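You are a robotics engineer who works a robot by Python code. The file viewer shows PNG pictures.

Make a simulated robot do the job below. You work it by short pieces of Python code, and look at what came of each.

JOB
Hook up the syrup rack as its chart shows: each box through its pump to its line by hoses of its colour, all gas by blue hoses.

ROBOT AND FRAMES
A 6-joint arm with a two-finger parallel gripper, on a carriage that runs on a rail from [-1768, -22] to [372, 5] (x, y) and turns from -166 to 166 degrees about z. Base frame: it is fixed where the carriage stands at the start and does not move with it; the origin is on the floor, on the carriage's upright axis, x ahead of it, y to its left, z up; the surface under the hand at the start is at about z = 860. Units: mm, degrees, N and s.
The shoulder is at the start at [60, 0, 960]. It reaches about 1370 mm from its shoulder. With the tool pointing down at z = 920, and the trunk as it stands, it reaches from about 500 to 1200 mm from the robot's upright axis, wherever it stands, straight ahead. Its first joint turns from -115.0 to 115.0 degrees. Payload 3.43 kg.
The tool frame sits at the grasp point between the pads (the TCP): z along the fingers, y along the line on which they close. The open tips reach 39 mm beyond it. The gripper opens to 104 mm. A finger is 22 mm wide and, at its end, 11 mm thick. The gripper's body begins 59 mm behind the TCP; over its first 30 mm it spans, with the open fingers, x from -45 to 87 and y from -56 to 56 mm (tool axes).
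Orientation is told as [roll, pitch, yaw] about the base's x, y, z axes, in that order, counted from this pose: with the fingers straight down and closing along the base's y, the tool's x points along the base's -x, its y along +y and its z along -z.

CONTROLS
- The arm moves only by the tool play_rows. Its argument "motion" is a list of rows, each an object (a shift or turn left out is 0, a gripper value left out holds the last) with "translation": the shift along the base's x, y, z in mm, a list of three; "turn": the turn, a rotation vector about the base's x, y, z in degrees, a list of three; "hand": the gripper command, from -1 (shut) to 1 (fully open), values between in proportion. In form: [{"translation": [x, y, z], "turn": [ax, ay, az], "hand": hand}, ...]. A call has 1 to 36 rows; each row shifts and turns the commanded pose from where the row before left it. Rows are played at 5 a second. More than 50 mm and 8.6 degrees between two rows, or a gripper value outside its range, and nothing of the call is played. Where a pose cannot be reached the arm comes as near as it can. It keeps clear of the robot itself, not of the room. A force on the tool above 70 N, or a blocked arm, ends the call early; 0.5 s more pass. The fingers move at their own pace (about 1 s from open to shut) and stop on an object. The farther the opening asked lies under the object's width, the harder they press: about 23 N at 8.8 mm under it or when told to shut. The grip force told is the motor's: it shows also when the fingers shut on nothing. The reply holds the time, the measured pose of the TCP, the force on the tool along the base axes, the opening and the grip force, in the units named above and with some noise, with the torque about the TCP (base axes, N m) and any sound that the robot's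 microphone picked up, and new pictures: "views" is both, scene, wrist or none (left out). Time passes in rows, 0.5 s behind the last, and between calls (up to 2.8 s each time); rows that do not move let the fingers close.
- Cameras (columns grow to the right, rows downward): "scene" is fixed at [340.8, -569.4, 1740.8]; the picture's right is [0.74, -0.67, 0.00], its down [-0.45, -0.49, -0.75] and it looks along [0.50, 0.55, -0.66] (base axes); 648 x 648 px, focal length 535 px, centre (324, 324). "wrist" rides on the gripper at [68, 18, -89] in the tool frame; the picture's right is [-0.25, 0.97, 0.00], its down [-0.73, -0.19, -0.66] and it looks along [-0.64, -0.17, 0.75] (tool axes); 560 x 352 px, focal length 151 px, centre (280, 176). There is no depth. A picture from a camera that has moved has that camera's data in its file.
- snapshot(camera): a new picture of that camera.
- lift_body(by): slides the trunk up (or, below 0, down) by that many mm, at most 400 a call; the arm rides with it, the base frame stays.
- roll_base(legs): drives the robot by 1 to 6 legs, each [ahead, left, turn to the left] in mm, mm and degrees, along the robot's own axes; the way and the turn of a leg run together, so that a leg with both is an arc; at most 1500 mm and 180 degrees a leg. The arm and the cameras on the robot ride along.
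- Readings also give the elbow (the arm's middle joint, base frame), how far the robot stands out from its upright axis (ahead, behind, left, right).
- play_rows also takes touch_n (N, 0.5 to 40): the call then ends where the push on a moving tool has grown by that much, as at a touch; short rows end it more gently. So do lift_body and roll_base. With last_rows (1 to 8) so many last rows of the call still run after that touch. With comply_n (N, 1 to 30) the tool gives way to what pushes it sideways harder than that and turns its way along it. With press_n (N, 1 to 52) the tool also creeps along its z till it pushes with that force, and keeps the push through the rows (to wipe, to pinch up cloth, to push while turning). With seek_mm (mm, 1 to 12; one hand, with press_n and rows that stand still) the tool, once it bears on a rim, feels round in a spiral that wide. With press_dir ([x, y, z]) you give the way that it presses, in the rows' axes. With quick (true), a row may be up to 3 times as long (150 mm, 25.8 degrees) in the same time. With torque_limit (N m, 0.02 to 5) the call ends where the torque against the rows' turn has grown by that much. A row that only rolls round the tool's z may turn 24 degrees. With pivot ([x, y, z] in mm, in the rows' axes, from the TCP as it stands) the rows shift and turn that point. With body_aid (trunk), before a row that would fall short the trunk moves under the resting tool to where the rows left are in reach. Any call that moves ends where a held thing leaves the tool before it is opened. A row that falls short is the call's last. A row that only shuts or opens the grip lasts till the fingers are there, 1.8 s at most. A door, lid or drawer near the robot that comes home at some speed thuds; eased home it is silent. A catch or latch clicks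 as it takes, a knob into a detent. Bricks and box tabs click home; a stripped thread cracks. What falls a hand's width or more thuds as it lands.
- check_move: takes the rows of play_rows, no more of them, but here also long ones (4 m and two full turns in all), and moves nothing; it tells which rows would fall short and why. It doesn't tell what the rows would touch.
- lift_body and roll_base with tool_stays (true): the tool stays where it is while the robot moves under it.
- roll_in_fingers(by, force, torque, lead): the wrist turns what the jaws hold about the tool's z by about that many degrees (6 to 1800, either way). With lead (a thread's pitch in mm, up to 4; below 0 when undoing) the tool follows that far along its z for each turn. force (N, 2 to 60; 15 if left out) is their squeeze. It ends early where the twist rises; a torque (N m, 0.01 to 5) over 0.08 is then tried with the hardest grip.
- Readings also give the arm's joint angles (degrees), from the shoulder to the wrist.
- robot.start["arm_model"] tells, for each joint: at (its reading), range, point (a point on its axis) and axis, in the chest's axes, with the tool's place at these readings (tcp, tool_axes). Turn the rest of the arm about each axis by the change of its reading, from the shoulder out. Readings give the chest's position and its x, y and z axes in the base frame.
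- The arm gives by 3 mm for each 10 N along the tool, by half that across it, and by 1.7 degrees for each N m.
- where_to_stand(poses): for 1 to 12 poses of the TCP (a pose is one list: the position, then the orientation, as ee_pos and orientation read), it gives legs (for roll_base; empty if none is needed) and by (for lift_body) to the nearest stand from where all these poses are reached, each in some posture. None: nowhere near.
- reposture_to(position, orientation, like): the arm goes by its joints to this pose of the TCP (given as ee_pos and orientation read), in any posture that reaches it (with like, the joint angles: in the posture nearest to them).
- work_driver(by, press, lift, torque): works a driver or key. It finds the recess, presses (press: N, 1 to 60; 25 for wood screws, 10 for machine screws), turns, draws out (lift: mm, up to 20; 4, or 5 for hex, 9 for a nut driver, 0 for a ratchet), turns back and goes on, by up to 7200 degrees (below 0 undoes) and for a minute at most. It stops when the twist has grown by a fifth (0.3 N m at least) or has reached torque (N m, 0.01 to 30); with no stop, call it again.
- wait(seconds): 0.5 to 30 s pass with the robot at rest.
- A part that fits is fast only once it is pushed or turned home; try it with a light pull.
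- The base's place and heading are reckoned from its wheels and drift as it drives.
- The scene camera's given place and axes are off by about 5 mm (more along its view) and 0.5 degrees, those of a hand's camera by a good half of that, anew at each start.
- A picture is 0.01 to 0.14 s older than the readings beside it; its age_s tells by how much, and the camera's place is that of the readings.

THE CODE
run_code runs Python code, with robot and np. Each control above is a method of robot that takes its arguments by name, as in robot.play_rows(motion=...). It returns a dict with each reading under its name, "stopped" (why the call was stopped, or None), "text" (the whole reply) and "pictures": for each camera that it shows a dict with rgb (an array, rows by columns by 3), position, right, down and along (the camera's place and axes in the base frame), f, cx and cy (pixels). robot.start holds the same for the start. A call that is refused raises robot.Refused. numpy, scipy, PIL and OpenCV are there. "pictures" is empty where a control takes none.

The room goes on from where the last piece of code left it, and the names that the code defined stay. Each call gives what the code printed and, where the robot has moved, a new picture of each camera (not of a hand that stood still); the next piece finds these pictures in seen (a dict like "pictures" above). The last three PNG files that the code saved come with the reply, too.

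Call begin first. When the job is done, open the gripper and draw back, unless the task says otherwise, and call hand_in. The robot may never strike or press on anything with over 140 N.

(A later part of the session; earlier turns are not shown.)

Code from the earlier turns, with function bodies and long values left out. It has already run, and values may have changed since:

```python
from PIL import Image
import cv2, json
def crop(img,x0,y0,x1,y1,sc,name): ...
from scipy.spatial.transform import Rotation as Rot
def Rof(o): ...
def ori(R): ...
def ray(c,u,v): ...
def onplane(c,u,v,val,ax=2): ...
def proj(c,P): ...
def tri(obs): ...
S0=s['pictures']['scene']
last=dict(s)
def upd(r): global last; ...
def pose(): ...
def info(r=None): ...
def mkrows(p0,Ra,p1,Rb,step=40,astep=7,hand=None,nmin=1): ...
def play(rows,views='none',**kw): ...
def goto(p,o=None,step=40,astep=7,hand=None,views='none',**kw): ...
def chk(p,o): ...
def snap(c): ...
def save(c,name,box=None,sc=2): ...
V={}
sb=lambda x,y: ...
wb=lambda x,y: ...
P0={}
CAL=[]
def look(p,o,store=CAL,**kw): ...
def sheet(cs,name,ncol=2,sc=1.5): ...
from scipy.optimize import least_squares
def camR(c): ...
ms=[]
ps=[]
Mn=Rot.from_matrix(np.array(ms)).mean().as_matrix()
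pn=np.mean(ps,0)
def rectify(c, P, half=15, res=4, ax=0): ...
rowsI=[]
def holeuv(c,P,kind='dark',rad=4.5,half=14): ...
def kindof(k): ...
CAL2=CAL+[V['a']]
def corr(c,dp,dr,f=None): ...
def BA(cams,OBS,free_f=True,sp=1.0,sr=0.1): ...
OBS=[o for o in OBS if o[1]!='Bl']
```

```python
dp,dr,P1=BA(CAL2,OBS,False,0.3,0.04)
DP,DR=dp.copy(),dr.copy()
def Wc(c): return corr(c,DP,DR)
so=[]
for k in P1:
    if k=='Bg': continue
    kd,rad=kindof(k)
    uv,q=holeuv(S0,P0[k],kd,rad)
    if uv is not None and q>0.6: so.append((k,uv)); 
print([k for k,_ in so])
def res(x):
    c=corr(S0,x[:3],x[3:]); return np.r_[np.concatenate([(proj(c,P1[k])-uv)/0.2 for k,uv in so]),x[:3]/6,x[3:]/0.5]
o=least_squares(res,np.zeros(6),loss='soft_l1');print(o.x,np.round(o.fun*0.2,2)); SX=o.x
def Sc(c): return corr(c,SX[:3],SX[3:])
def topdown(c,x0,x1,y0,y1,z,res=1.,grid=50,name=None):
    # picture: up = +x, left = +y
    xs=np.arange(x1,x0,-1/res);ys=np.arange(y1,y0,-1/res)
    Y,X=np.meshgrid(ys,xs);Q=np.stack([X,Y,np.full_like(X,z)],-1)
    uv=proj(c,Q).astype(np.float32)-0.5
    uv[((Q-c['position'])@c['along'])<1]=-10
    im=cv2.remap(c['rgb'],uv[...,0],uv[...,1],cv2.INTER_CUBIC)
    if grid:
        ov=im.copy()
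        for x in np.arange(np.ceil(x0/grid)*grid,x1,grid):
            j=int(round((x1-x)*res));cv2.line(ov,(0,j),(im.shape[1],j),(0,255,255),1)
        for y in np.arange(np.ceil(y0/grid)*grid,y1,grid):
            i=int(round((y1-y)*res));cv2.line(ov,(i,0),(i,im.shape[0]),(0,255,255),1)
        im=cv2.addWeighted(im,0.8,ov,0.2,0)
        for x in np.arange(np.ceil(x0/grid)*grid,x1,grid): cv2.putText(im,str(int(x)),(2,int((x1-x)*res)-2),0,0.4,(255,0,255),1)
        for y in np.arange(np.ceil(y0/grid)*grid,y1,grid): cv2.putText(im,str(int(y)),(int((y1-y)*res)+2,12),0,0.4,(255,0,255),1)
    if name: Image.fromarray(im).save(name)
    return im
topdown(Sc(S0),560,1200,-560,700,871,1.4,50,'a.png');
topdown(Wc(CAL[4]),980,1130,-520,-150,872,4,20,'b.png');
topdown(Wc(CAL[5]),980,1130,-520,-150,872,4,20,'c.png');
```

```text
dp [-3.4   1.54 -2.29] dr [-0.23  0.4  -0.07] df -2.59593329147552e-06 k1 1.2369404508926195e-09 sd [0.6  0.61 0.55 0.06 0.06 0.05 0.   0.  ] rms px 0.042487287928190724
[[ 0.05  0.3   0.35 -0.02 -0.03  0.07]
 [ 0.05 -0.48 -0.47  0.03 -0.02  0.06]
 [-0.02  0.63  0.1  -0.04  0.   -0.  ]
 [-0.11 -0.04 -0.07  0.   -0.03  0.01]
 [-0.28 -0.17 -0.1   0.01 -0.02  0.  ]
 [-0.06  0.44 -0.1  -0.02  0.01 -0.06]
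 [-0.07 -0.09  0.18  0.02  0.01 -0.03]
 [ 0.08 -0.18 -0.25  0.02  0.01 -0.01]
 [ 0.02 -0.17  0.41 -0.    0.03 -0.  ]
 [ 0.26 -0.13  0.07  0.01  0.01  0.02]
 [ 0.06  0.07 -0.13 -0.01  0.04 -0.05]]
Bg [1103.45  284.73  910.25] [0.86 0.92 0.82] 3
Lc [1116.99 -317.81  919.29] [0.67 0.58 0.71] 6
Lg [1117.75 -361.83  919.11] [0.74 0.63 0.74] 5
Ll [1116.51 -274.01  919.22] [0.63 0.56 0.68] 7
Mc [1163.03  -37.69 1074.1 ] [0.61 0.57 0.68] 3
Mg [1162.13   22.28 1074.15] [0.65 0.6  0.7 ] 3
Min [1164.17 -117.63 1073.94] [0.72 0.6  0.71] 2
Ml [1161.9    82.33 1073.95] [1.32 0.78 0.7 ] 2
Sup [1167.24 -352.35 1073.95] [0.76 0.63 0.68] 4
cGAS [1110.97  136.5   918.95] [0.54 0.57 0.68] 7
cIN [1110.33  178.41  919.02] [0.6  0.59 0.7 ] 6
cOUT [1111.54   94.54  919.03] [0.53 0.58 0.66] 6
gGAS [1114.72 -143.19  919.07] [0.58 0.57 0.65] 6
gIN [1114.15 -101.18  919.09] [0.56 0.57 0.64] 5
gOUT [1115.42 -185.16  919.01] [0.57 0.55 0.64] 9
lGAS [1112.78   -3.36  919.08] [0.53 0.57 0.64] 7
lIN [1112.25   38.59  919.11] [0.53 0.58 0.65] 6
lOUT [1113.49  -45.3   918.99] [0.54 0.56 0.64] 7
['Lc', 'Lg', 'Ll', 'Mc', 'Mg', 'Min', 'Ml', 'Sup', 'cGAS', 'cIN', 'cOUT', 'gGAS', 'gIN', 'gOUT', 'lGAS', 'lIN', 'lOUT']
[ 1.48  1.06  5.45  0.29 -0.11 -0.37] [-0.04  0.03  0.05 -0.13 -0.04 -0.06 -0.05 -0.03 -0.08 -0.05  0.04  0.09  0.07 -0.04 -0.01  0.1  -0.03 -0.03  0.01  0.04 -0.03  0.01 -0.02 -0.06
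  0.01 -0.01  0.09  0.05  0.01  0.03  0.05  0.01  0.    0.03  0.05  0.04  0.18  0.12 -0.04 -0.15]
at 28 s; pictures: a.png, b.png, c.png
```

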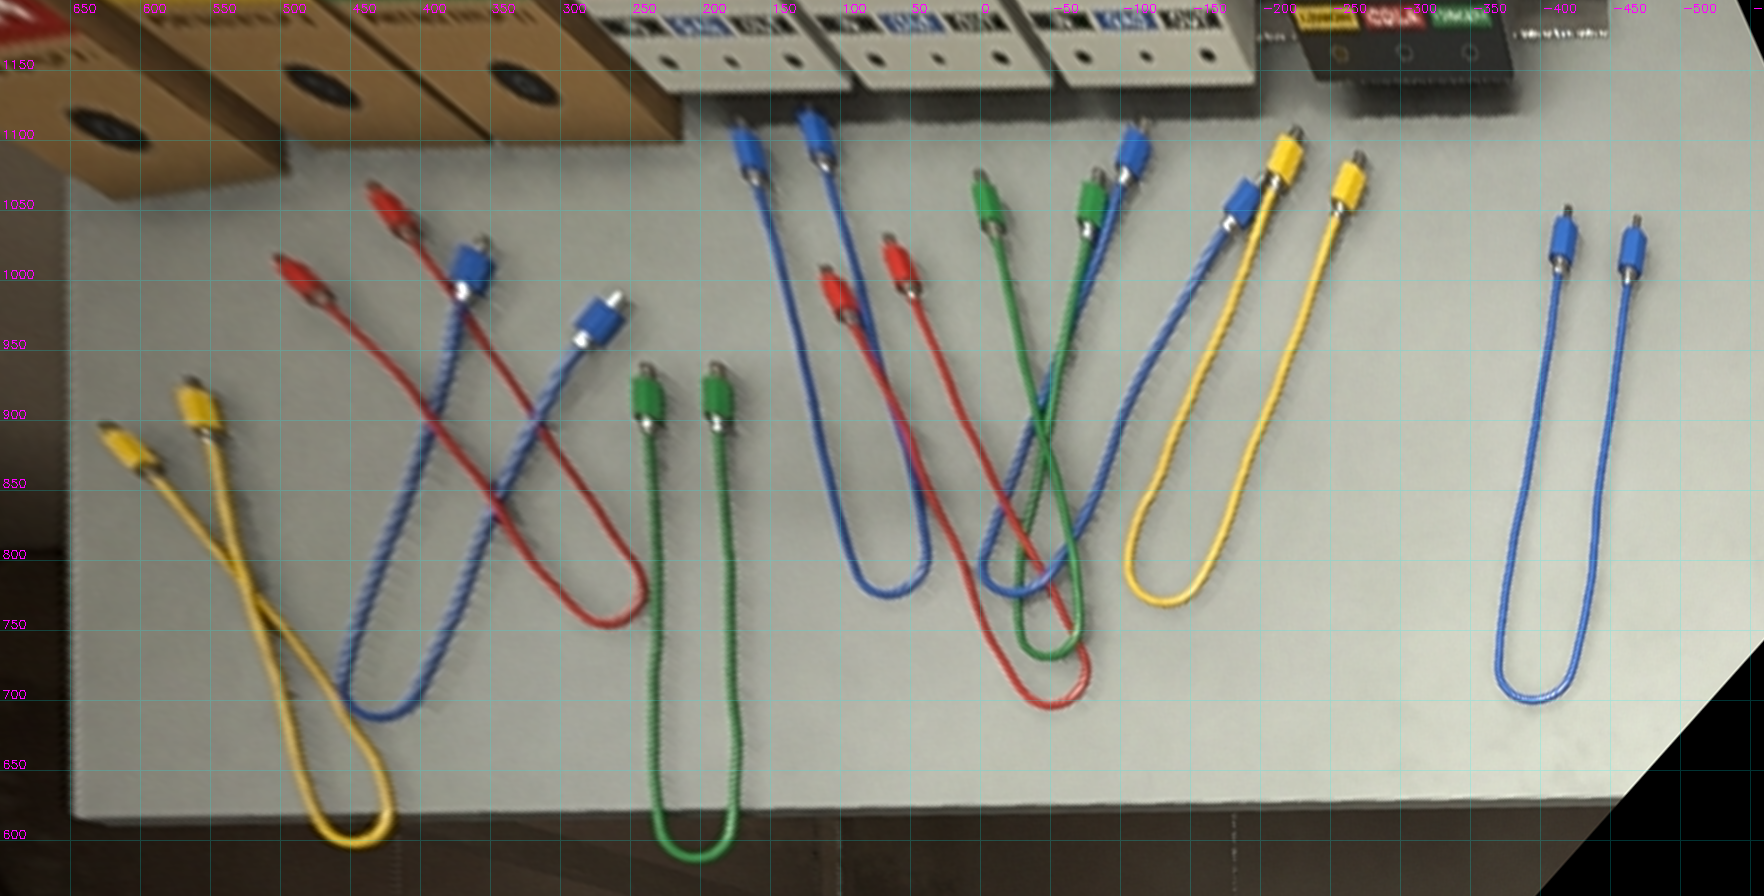

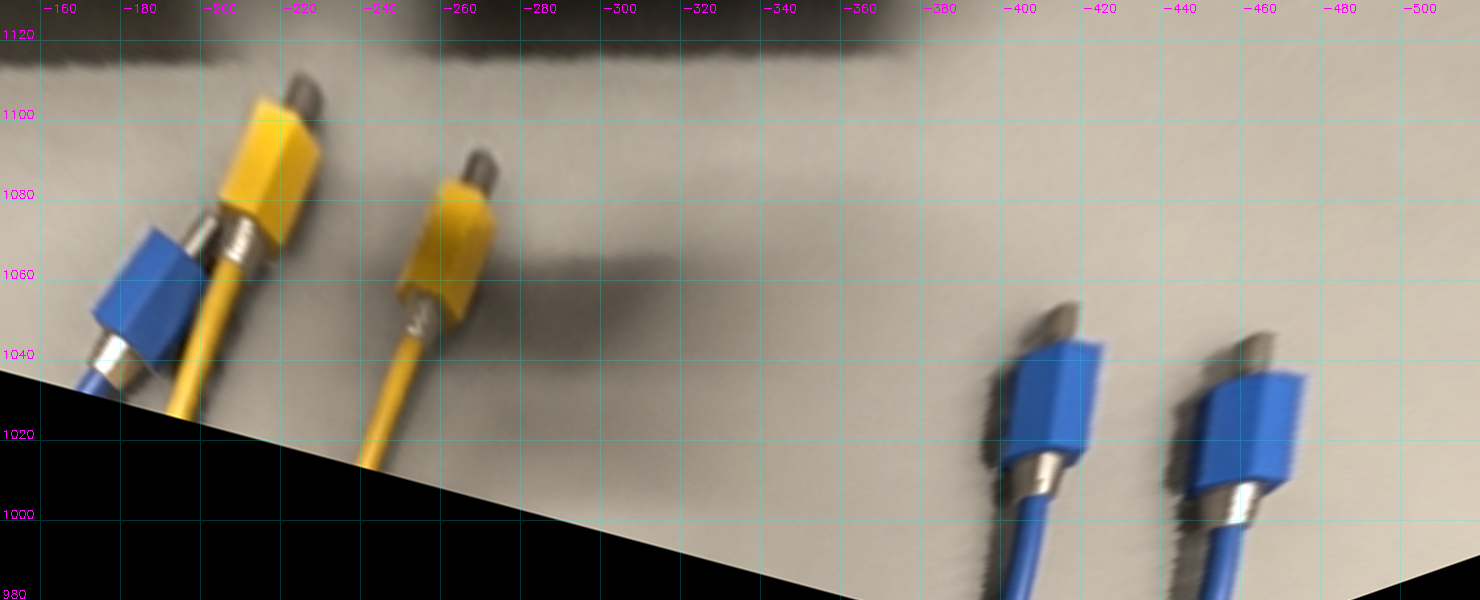

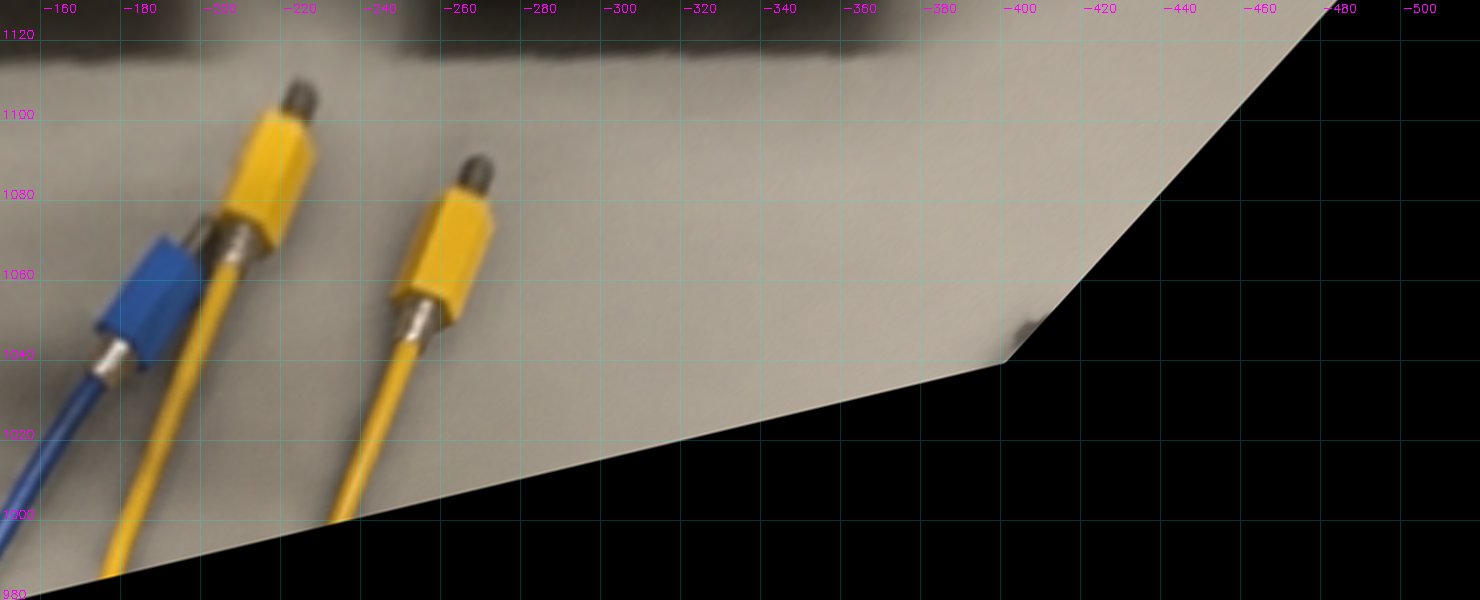

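```python
AM=robot.start['arm_model'];JI=[0,1,3,4,5,6]
AX=np.array(AM['axis'])[JI];AX/=np.linalg.norm(AX,axis=1)[:,None];PT=np.array(AM['point'])[JI];Q0=np.array(AM['at'])[JI]
def fk(q):
    R=np.eye(3);t=np.zeros(3)
    for a,p,d in zip(AX,PT,q-Q0):
        Rj=Rot.from_rotvec(a*d,degrees=True).as_matrix(); t=t+R@(p-Rj@p);R=R@Rj
    return R@np.array(AM['tcp'])+t,R@np.array(AM['tool_axes']).T
def ik(p,R,q0=None):
    Cp=np.array(last['chest position']);Ca=np.array(last['chest axes']).T
    pc=Ca.T@(np.asarray(p)-Cp);Rc=Ca.T@R
    if q0 is None: q0=np.array(last['joint angles'])[JI]
    def res(q):
        a,B=fk(q);return np.r_[a-pc,Rot.from_matrix(B@Rc.T).as_rotvec()*300]
    o=least_squares(res,q0);return o.x,np.linalg.norm(o.fun)
print(ik(*pose()),last['joint angles'])
# plug fitter
def softmask(rgb,col):
    f=rgb.astype(np.float32);r,g,b=f[...,0],f[...,1],f[...,2];sm=r+g+b+20
    if col=='b': v=(b-r)/sm; lo,hi=-0.03,0.36
    if col=='r': v=(r-g)/sm; lo,hi=0.03,0.5
    if col=='g': v=(g-r)/sm; lo,hi=-0.01,0.28
    if col=='y': v=(np.minimum(r,g*1.35)-b)/sm; lo,hi=0.08,0.46
    return np.clip((v-lo)/(hi-lo),0,1)
def plugR(yaw,pit=0,roll=0): return Rot.from_euler('ZYX',[yaw,-pit,roll],degrees=True).as_matrix()
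PL=28.;PA=16.
def hexpts(x,L=None,A=None):
    L=L or PL;A=A or PA
    R=plugR(*x[3:6]);a=np.radians(np.arange(6)*60);rr=A/np.sqrt(3)
    loc=np.array([[s_*L/2,rr*np.cos(t),rr*np.sin(t)] for s_ in(-1,1) for t in a])
    return x[:3]+loc@R.T
def cylpts(x,a0,a1,r,n=12):
    R=plugR(*x[3:6]);a=np.arange(n)*2*np.pi/n
    return x[:3]+np.array([[s_,r*np.cos(t),r*np.sin(t)] for s_ in(a0,a1) for t in a])@R.T
from scipy.spatial import ConvexHull
def sdf(uv,pix):
    e=ConvexHull(uv).equations; return (pix@e[:,:2].T+e[:,2]).max(1)
def fitplug(cams,x0,col,prior=(20,20,3,20,5,20),dims=False,occ=None,iters=(2.5,1.0,0.6)):
    x=np.array(x0,float);x0=x.copy()
    if dims: x=np.r_[x,PL,PA]
    Ms=[softmask(c['rgb'],col) for c in cams]
    for sg in iters:
        data=[]
        for ci,(c,M) in enumerate(zip(cams,Ms)):
            uv=proj(c,hexpts(x[:6],*x[6:]));m=3+3*sg
            u0,v0=np.maximum(np.floor(uv.min(0)-m),0).astype(int);u1,v1=np.minimum(np.ceil(uv.max(0)+m),M.shape[::-1]).astype(int)
            if u1<=u0 or v1<=v0: continue
            U,Vv=np.meshgrid(np.arange(u0,u1),np.arange(v0,v1));pix=np.stack([U.ravel()+.5,Vv.ravel()+.5],1)
            keep=(sdf(uv,pix)<m)&(sdf(proj(c,cylpts(x[:6],-PL/2-45,-PL/2,5.2)),pix)>1.0)
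            if occ is not None: keep&=~occ[ci][v0:v1,u0:u1].ravel()
            Mb=cv2.GaussianBlur(M,(0,0),np.sqrt(max(sg**2-0.6**2,1e-4)))
            data.append((c,pix[keep],Mb[v0:v1,u0:u1].ravel()[keep]))
        from scipy.special import ndtr
        def res(x):
            out=[(ndtr(-sdf(proj(c,hexpts(x[:6],*x[6:])),pix)/sg)-m)/0.15 for c,pix,m in data]
            return np.r_[np.concatenate(out),3*(x[:6]-x0)/np.array(prior)]
        o=least_squares(res,x,loss='soft_l1',diff_step=None,x_scale=np.r_[1,1,1,3,3,5,[1]*(len(x)-6)]);x=o.x
    return x,np.sqrt(np.mean(o.fun**2))*0.15
def drawplug(c,x,sc=6,half=36,nose=12):
    uv=proj(c,hexpts(x[:6]));cx,cy=proj(c,x[:3]).astype(int)
    Mx=np.array([[sc,0,-(cx-half)*sc+sc/2-.5],[0,sc,-(cy-half)*sc+sc/2-.5]],float)
    im=cv2.warpAffine(c['rgb'],Mx,(2*half*sc,2*half*sc),flags=cv2.INTER_CUBIC)
    f=lambda p:np.round((np.asarray(p)-[cx-half,cy-half])*sc).astype(np.int32)
    cv2.polylines(im,[f(uv[ConvexHull(uv).vertices])],True,(255,255,255),1)
    cv2.polylines(im,[f(uv[:6])],True,(255,0,255),1)
    u2=proj(c,cylpts(x[:6],PL/2,PL/2+nose,4));cv2.polylines(im,[f(u2[ConvexHull(u2).vertices])],True,(0,255,255),1)
    return im
cams=[Wc(CAL[i]) for i in (3,4,5)]
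x,e=fitplug(cams,[1067,-261,871,-22,0,0],'y',dims=True);print(x,e)
x2,e=fitplug(cams,[1086,-217,871,-22,0,0],'y',dims=True);print(x2,e)
x3,e=fitplug(cams[:2],[1028,-411,871,-8,0,0],'b',dims=True);print(x3,e)
Image.fromarray(np.vstack([np.hstack([drawplug(c,xx) for c in cams]) for xx in (x,x2,x3)])).save('a.png')
```

```text
(array([ 15.82,  41.68,  71.94,  17.23,  33.4 , -27.3 ]), np.float64(5.789223282877469e-14)) [15.8, 41.6, 0.0, 71.9, 17.2, 33.5, -27.3]
[1068.42 -261.59  867.65  -21.72    1.72   -5.31   24.18   14.85] 0.1403920262278624
[1087.22 -216.45  868.3   -21.93   -2.69   -4.06   24.72   14.39] 0.12136306264832485
[1028.9  -413.81  869.82   -7.51    0.02    4.88   24.69   14.24] 0.0913873507360664
at 28 s; pictures: a.png
```

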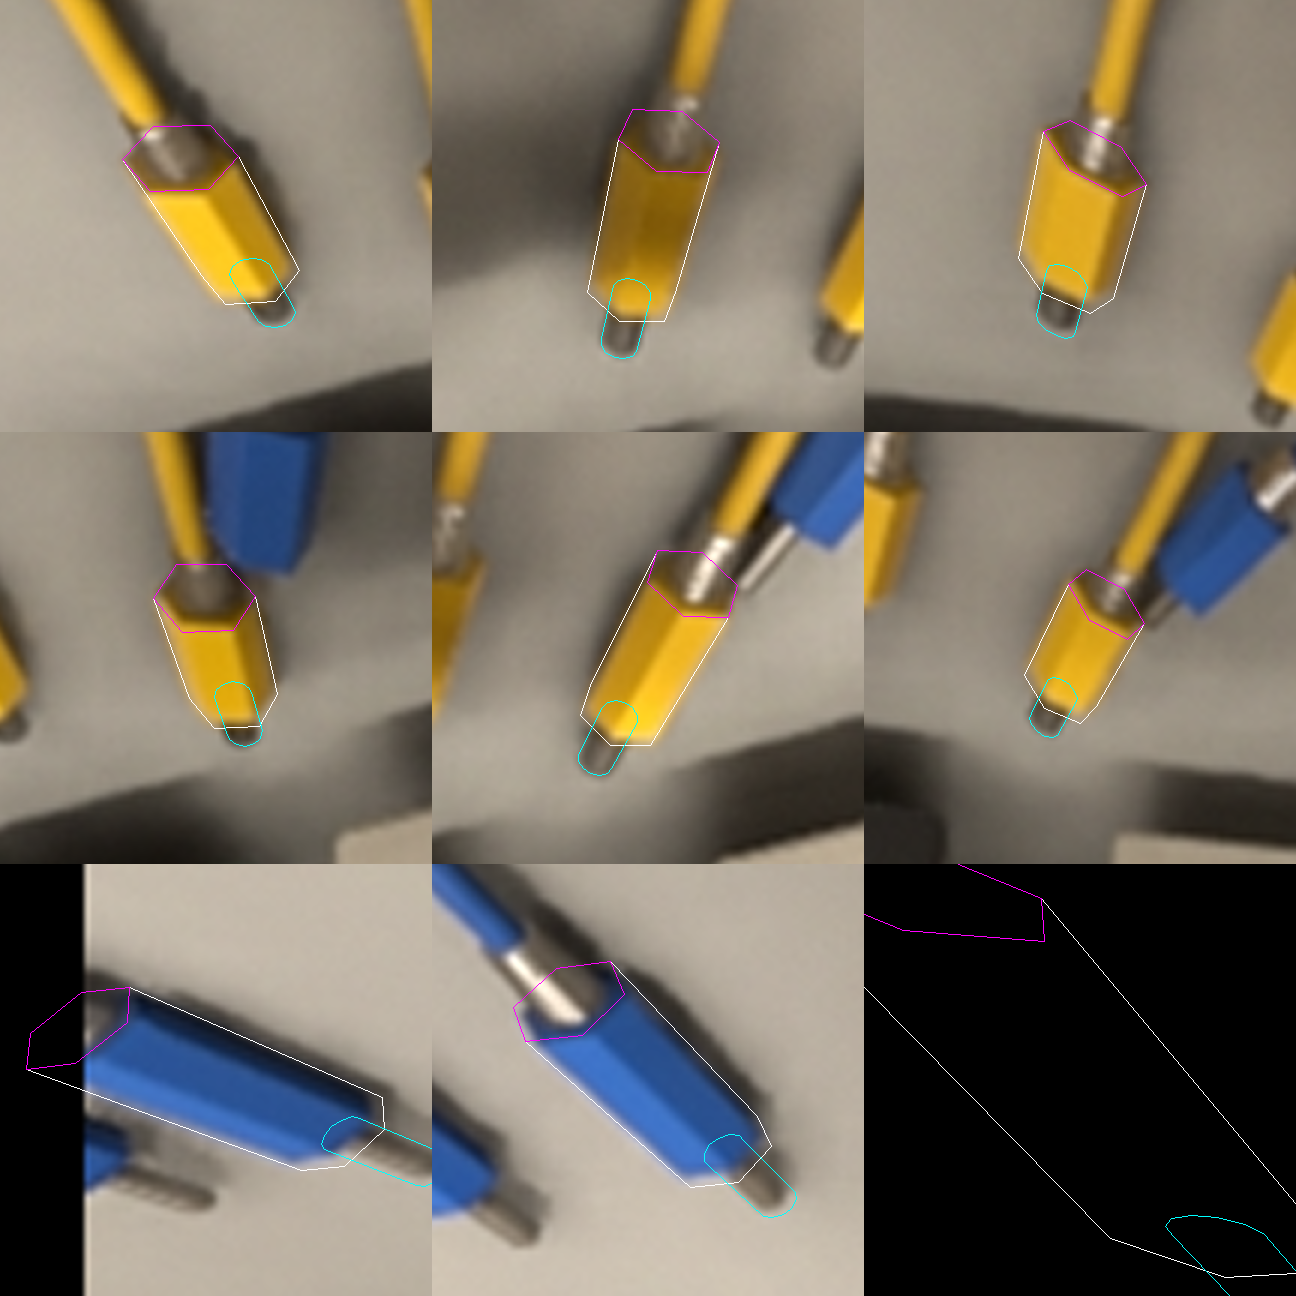

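```python
PL,PA=26.,14.
PNs=[c['R'].T@(c['position']-c['tcp']) for c in CAL]
def campose(c):
    R=camR(c)@Mn.T; R=Rot.from_matrix(R).as_matrix(); return c['position']-R@pn,R
CMD=[None,None]
def wpic():
    c=snap('wrist'); c['tcp'],c['R']=campose(c); return c
def sync():
    c=wpic(); CMD[:]=[c['tcp'].copy(),c['R'].copy()]; return c
def H(w): return float(np.clip(-1+2*w/104.,-1,1))
def run(rows,**kw):
    r=None
    for i in range(0,len(rows),36):
        ch=rows[i:i+36]
        r=upd(robot.play_rows(motion=ch,views='wrist',**kw))
        c=r['pictures']['wrist']; c['tcp'],c['R']=campose(c); r['c']=c
        for w in ch:
            CMD[0]=CMD[0]+np.array(w.get('translation',[0,0,0]));CMD[1]=Rot.from_rotvec(w.get('turn',[0,0,0]),degrees=True).as_matrix()@CMD[1]
        if r['stopped']:
            print('STOPPED',r['stopped']); CMD[:]=[c['tcp'].copy(),c['R'].copy()]; break
    return r
def toR(o): return CMD[1] if o is None else (o if np.shape(o)==(3,3) else Rof(o))
def mv(p,o=None,step=30,astep=6,w=None,hold=0,**kw):
    rows=mkrows(CMD[0],CMD[1],p,toR(o),step,astep,None if w is None else H(w))+[{}]*hold
    return run(rows,**kw)
def st(tag=''):
    r=last;c=r.get('c')
    print(tag,'t',r['clock'],'tcp',c['tcp'],'ori',ori(c['R']),'err',c['tcp']-CMD[0],'F',r['wrist_force'],'w',r['grip_width'],'gf',r['grasp_force'],'J',r['joint angles'], [l for l in r['text'].split('\n') if 'sound' in l.lower() or 'heard' in l.lower()])
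sync();print(CMD[0],ori(CMD[1]))
mv([1030,-100,1080],[0,-20,0]);st()
mv([1050,45,980],[0,-20,0],w=34);st()
mv([1058,45,918],hold=2);st()
r=mv([1058,45,895],step=1.5,touch_n=3);st();print(r['text'])
mv(CMD[0]+[0,0,8],w=14,hold=3);st()
r=mv([1058,45,895],step=1.5,touch_n=3);st()
mv(CMD[0]+[0,0,8],hold=1);st()
```

```text
[1082.03 -252.91 1127.86] [  0.51 -35.29  -0.21]
 t 29.5 tcp [1027.72  -96.63 1081.17] ori [  0.08 -20.09  -0.2 ] err [-2.28  3.37  1.17] F [-0.8, -0.3, 0.6] w 103.9 gf 0.1 J [6.2, 39.4, 0.0, 79.3, 3.2, 41.4, -8.1] []
 t 31.2 tcp [1045.24   44.91  980.85] ori [ -0.29 -19.77  -0.21] err [-4.76 -0.09  0.85] F [-0.6, -0.5, 0.1] w 33.6 gf 0.0 J [-3.1, 44.5, 0.0, 81.9, -2.4, 33.8, 5.0] []
 t 32.4 tcp [1054.57   46.81  919.37] ori [ -0.18 -19.74  -0.06] err [-3.43  1.81  1.37] F [0.0, -0.5, -0.4] w 33.6 gf 0.1 J [-3.0, 48.1, 0.0, 82.5, -2.5, 29.7, 5.1] []
 t 36.1 tcp [1055.12   47.09  897.56] ori [ -0.22 -19.79  -0.04] err [-2.88  2.09  2.56] F [-0.1, -0.1, -0.4] w 33.6 gf 0.1 J [-3.0, 49.2, 0.0, 83.1, -2.7, 27.9, 5.2] []
clock: 36.1
ee_pos: [1055.2, 47.7, 896.6]
orientation: [-0.2, -19.9, 0.1]
wrist_force: [-0.1, -0.1, -0.4]
moment: [-0.01, -0.02, 0.04]
grip_width: 33.6
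grasp_force: 0.1
joint angles: [-3.0, 49.2, 0.0, 83.1, -2.7, 27.9, 5.2]
elbow: [611.9, 28.8, 1375.9]
joints allow a turn about the tool's z of: [160.0, -170.0]
trunk travel left (down, up): [-575.0, 415.0]
robot x, y, heading: [-1.5, 0.7, -0.1]
stands out: [1076.0, 1999.0, 393.0, 247.0]
chest position: [0.1, 0.1, 959.6]
chest axes: [[1.0, 0.0, -0.0001], [0.0, 1.0, 0.0], [0.0001, 0.0, 1.0]]
 t 36.9 tcp [1054.43   45.67  904.56] ori [ -0.22 -19.91  -0.11] err [-3.57  0.67  1.56] F [-0.5, -0.6, 0.0] w 13.8 gf 0.0 J [-2.9, 48.8, 0.0, 83.0, -2.6, 28.5, 5.1] []
 t 38.3 tcp [1055.36   47.57  898.92] ori [ -0.21 -19.83  -0.05] err [-2.64  2.57  3.92] F [-0.8, -0.3, 0.6] w 13.8 gf 0.2 J [-3.0, 49.1, 0.0, 83.1, -2.7, 28.1, 5.3] []
 t 39.2 tcp [1055.48   47.08  905.45] ori [ -0.3  -19.77  -0.08] err [-2.52  2.08  2.45] F [-0.6, -0.8, -0.2] w 13.8 gf 0.2 J [-3.0, 48.8, 0.0, 82.8, -2.6, 28.7, 5.1] []
at 39 s; pictures: scene, wrist
```

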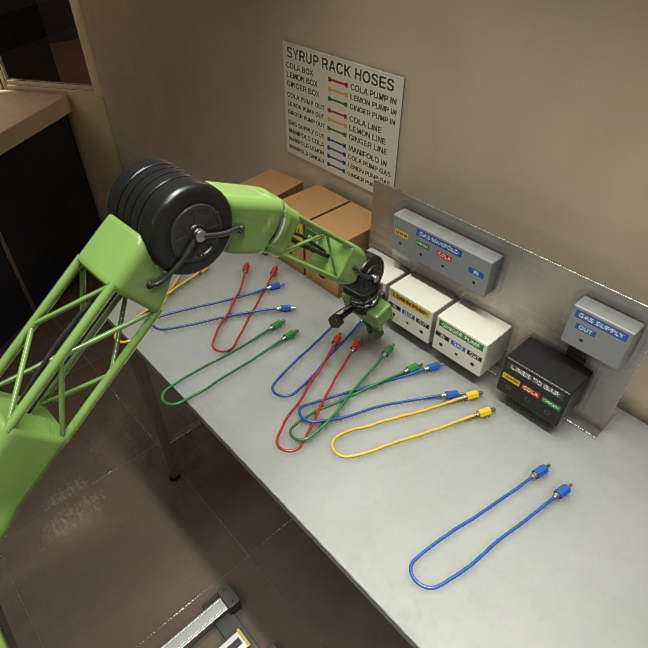

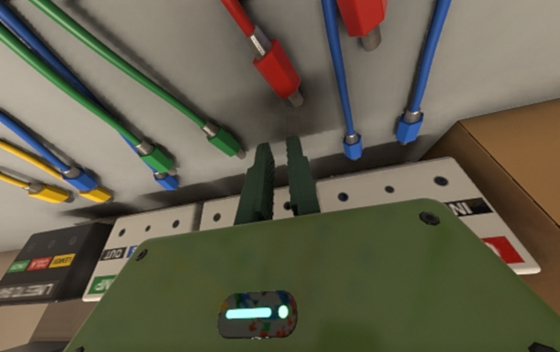

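```python
def portobs(c,keys=None,PP=None):
    PP=PP or P1; out={}
    cc=Wc(c)
    for k in keys or PP:
        kd,rad=kindof(k)
        if (PP[k]-cc['position'])@cc['along']<20: continue
        uv,q=holeuv(cc,PP[k],kd,rad)
        if uv is not None and q>(0.85 if kd=='dark' else 0.7) and 3<uv[0]<557 and 3<uv[1]<349:
            out[k]=(onplane(cc,*uv,PP[k][0],0)-PP[k])[1:]
    return out
for i in range(4):
    c=wpic();print(c['tcp'],ori(c['R']),portobs(c,['cGAS','cOUT','lOUT']))
for i in range(4):
    r=run([{}]);c=r['c'];print('row',c['tcp'],r['ee_pos'],ori(c['R']),portobs(c,['cGAS','cOUT','lOUT']))
for d in ([0,3,0],[0,-3,0],[0,0,3],[0,0,-3],[0,1,0],[0,1,0],[0,-1,0],[0,-1,0]):
    r=run([dict(translation=d),{}]);c=r['c'];print(d,c['tcp']-CMD[0],r['ee_pos']-CMD[0],ori(c['R']),portobs(c,['cGAS','cOUT','lOUT']))
```

```text
[1055.48   47.08  905.45] [ -0.3  -19.77  -0.08] {'cGAS': array([ 0.36, -0.97]), 'cOUT': array([ 0.24, -0.97]), 'lOUT': array([-0.2 , -0.84])}
[1055.48   47.08  905.45] [ -0.3  -19.77  -0.08] {'cGAS': array([ 0.35, -0.96]), 'cOUT': array([ 0.24, -0.98]), 'lOUT': array([-0.2 , -0.83])}
[1055.48   47.08  905.45] [ -0.3  -19.77  -0.08] {'cGAS': array([ 0.36, -0.97]), 'cOUT': array([ 0.24, -0.98]), 'lOUT': array([-0.21, -0.83])}
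[1055.48   47.08  905.45] [ -0.3  -19.77  -0.08] {'cGAS': array([ 0.35, -0.96]), 'cOUT': array([ 0.23, -0.98]), 'lOUT': array([-0.2 , -0.83])}
row [1055.57   47.09  905.34] [1055.8, 47.3, 906.2] [ -0.3  -19.76  -0.08] {'cGAS': array([ 0.35, -0.82]), 'cOUT': array([ 0.23, -0.83]), 'lOUT': array([-0.16, -0.71])}
row [1055.57   47.08  905.34] [1055.8, 47.3, 906.3] [ -0.3  -19.76  -0.09] {'cGAS': array([ 0.34, -0.85]), 'cOUT': array([ 0.22, -0.86]), 'lOUT': array([-0.2 , -0.71])}
row [1055.57   47.08  905.34] [1055.8, 47.3, 906.3] [ -0.3  -19.76  -0.09] {'cGAS': array([ 0.33, -0.86]), 'cOUT': array([ 0.22, -0.87]), 'lOUT': array([-0.2 , -0.73])}
row [1055.57   47.08  905.34] [1055.8, 47.3, 906.3] [ -0.3  -19.76  -0.09] {'cGAS': array([ 0.33, -0.84]), 'cOUT': array([ 0.22, -0.86]), 'lOUT': array([-0.2 , -0.72])}
[0, 3, 0] [-1.69  1.48  2.04] [-3.2  1.5  1.9] [ -0.24 -19.83  -0.21] {'cGAS': array([-0.79,  0.41]), 'cOUT': array([-0.67,  0.37]), 'lOUT': array([-0.45,  0.27])}
[0, -3, 0] [-2.1   3.33  1.07] [-2.6  3.3  1.2] [ -0.23 -19.79  -0.12] {'cGAS': array([0.63, 0.22]), 'cOUT': array([0.57, 0.18]), 'lOUT': array([0.33, 0.13])}
[0, 0, 3] [-3.45  2.27  1.93] [-3.2  2.5  2.4] [ -0.09 -19.86  -0.23] {'cGAS': array([ 0.52, -0.37]), 'cOUT': array([ 0.39, -0.53]), 'lOUT': array([-0.28, -0.96])}
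[0, 0, -3] [-1.09  2.04  0.79] [-2.4  2.6  1.1] [ -0.24 -19.8   -0.11] {'cGAS': array([-1.01, -0.3 ]), 'cOUT': array([-0.77, -0.32]), 'lOUT': array([-0.17, -0.32])}
[0, 1, 0] [-2.22  1.94  1.84] [-1.1  2.5  2.1] [ -0.19 -19.78  -0.15] {'cGAS': array([-0.15, -0.18]), 'cOUT': array([-0.39, -0.26]), 'lOUT': array([-1.28, -0.41])}
[0, 1, 0] [-1.75  2.85  3.04] [-1.2  3.4  3.1] [ -0.2  -19.84  -0.14] {'cGAS': array([-0.06,  1.22]), 'cOUT': array([-0.19,  1.15]), 'lOUT': array([-0.55,  1.04])}
[0, -1, 0] [-2.78  3.19  2.39] [-3.   2.8  4. ] [ -0.25 -19.8   -0.07] {'cGAS': array([ 0.52, -0.94]), 'cOUT': array([ 0.35, -0.96]), 'lOUT': array([-0.16, -0.93])}
[0, -1, 0] [-1.58  0.84  2.1 ] [-3.4  3.4  3.5] [ -0.21 -19.82  -0.13] {'cGAS': array([-1.84, -0.43]), 'cOUT': array([-1.72, -0.5 ]), 'lOUT': array([-1.39, -0.58])}
at 44 s; pictures: scene, wrist
```

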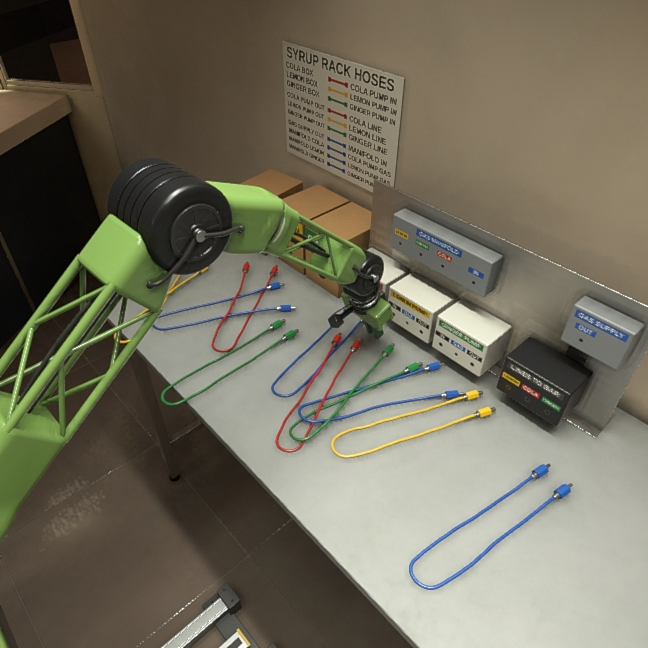

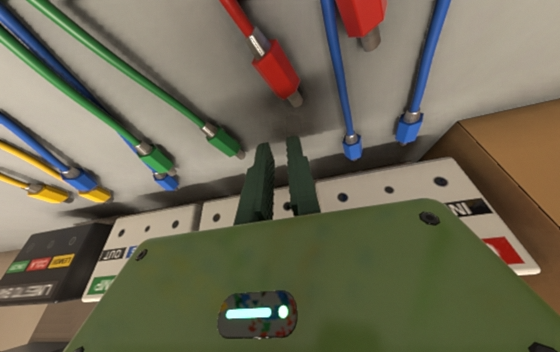

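```python
CMD[0]=CMD[0]+[-2.3,2.4,2.0];CMD[1]=Rof([-0.22,-19.82,-0.14])
mv([1060,45,900],[0,-20,0],hold=1);st()
r=mv([1060,45,875],step=1.5,touch_n=3);st();print(r['text'])
cT=r['c']
mv(CMD[0]+[0,0,6],w=34,hold=3);st()
r=mv([1060,45,875],step=1.5,touch_n=3);st();print(r['ee_pos'])
cT2=r['c']
mv(CMD[0]+[0,0,8],hold=1);st()
save(cT,'a.png',(180,60,400,260),5);save(cT2,'b.png',(180,60,400,260),5)
```

```text
t 45.2 tcp [1061.15   45.67  900.98] ori [  0.23 -20.13   0.38] err [1.15 0.67 0.98] F [-0.1, 0.6, -0.1] w 13.8 gf 0.1 J [-2.7, 49.3, 0.0, 82.4, -1.4, 28.2, 3.5] []
STOPPED stopped in row 13: the force on the tool changed by as much as was asked; the commanded pose now lies on the row's line, as far along as the tool got
 t 48.3 tcp [1059.01   43.11  885.69] ori [  0.16 -20.12   0.29] err [0. 0. 0.] F [-1.0, 0.7, 1.1] w 13.8 gf 0.1 J [-2.7, 50.0, 0.0, 83.1, -1.5, 26.8, 3.5] []
clock: 48.3
ee_pos: [1057.7, 45.4, 886.7]
orientation: [0.1, -20.1, 0.2]
wrist_force: [-1.0, 0.7, 1.1]
moment: [0.01, 0.05, 0.02]
grip_width: 13.8
grasp_force: 0.1
joint angles: [-2.7, 50.0, 0.0, 83.1, -1.5, 26.8, 3.5]
elbow: [616.7, 23.9, 1367.3]
joints allow a turn about the tool's z of: [170.0, -170.0]
trunk travel left (down, up): [-574.0, 416.0]
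robot x, y, heading: [-1.5, 0.7, -0.1]
stands out: [1078.0, 1999.0, 393.0, 247.0]
chest position: [-0.0, 0.1, 959.6]
chest axes: [[1.0, 0.0, 0.0], [0.0, 1.0, 0.0], [0.0, 0.0, 1.0]]
stopped in row 13: the force on the tool changed by as much as was asked; the commanded pose now lies on the row's line, as far along as the tool got
 t 49.1 tcp [1058.78   42.84  891.79] ori [  0.15 -20.12   0.2 ] err [-0.23 -0.26  0.1 ] F [0.3, 0.6, -1.4] w 33.2 gf 0.0 J [-2.7, 49.6, 0.0, 83.0, -1.4, 27.3, 3.5] []
STOPPED stopped in row 4: the force on the tool changed by as much as was asked; the commanded pose now lies on the row's line, as far along as the tool got
 t 50.5 tcp [1059.18   45.42  888.64] ori [  0.13 -20.08   0.32] err [0. 0. 0.] F [0.1, -0.3, 0.0] w 33.2 gf 0.0 J [-2.8, 49.9, 0.0, 82.9, -1.5, 27.2, 3.6] []
[1059.5, 46.8, 889.1]
 t 51.0 tcp [1059.87   44.14  896.37] ori [  0.15 -20.17   0.31] err [ 0.69 -1.28 -0.27] F [-0.9, -0.5, -0.2] w 33.2 gf 0.1 J [-2.8, 49.5, 0.0, 82.7, -1.4, 27.8, 3.6] []
at 51 s; pictures: scene, wrist, a.png, b.png
```

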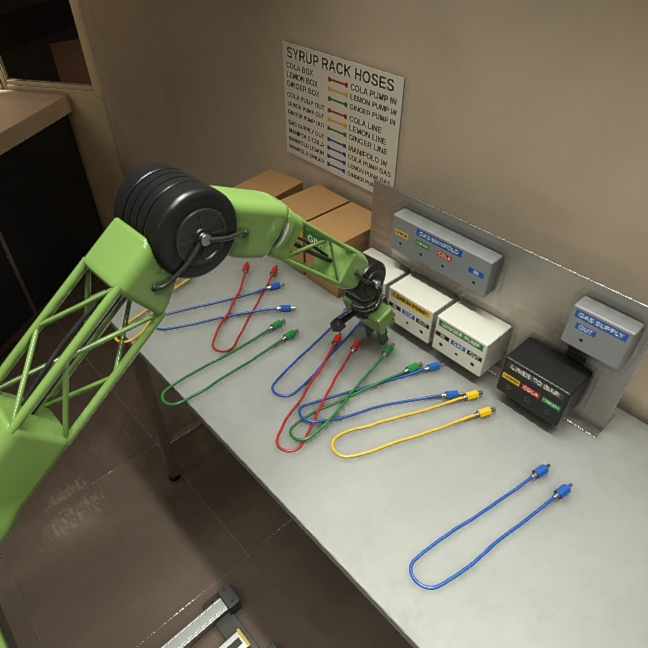

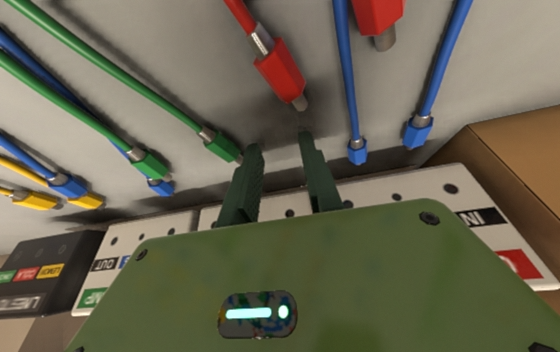

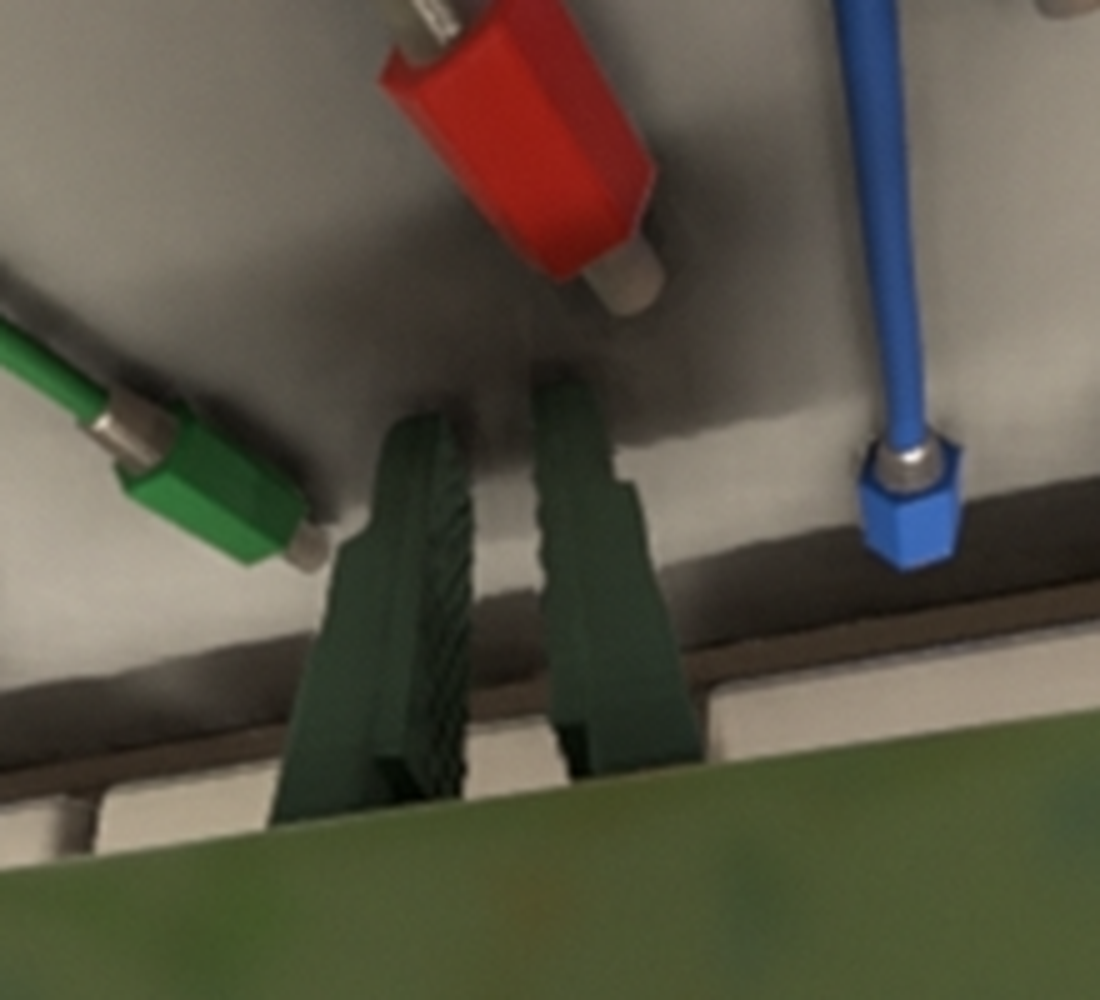

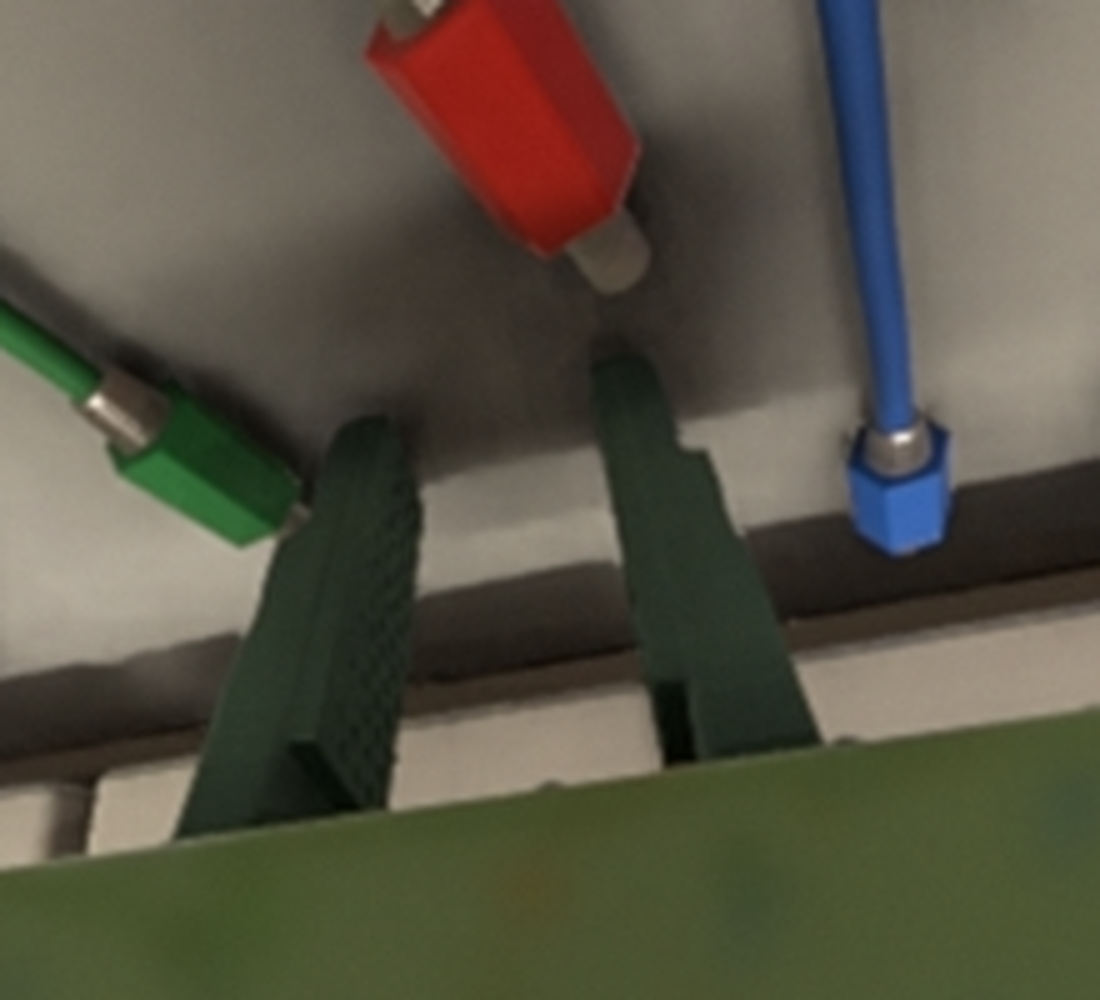

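```python
CT=corr(dict(position=pn.copy(),right=Mn[:,0],down=Mn[:,1],along=Mn[:,2],f=150.8,cx=280.,cy=176.),DP,DR)
def toolcam(c): d=dict(CT);d['rgb']=c['rgb'];return d
def sideview(c,y,gain=2.5):
    xs=np.arange(30,-30,-1/8);zs=np.arange(-40,50,1/8);X,Z=np.meshgrid(xs,zs)
    uv=proj(CT,np.stack([X,np.full_like(X,y),Z],-1)).astype(np.float32)-.5
    im=np.clip(cv2.remap(c['rgb'],uv[...,0],uv[...,1],cv2.INTER_CUBIC)*gain,0,255).astype(np.uint8)
    for x in range(-20,30,10): cv2.line(im,((30-x)*8,0),((30-x)*8,720),(255,0,255),1);cv2.putText(im,str(x),((30-x)*8+2,12),0,.4,(255,255,0))
    for z in range(-30,50,10): cv2.line(im,(0,(z+40)*8),(480,(z+40)*8),(255,0,255),1);cv2.putText(im,str(z),(2,(z+40)*8-2),0,.4,(255,255,0))
    return im
Image.fromarray(np.hstack([sideview(cT,-6.9),sideview(cT2,-16.6),sideview(CAL[4],-52),sideview(CAL[4],52)])).save('a.png')
print(CT['position'])
print(portobs(cT,['cIN','lOUT','gIN','lGAS']),portobs(cT2,['cIN','lOUT','gIN','lGAS']))
xr,e=fitplug([Wc(cT),Wc(cT2),Wc(CAL[1]),Wc(CAL[2]),Wc(CAL[6])],[1010,57,869,22,0,0],'r',dims=True);print(xr,e)
Image.fromarray(np.hstack([drawplug(Wc(c),xr,5,45,13) for c in (cT,CAL[1],CAL[2],CAL[6])])).save('b.png')
```

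```text
[ 69.39  14.91 -91.58]
{'cIN': array([-1.3,  0.4])} {'cIN': array([ 0.56, -0.3 ])}
[1009.84   57.38  867.45   21.16   -1.27    4.05   25.48   15.32] 0.1741210929056957
at 51 s; pictures: a.png, b.png
```

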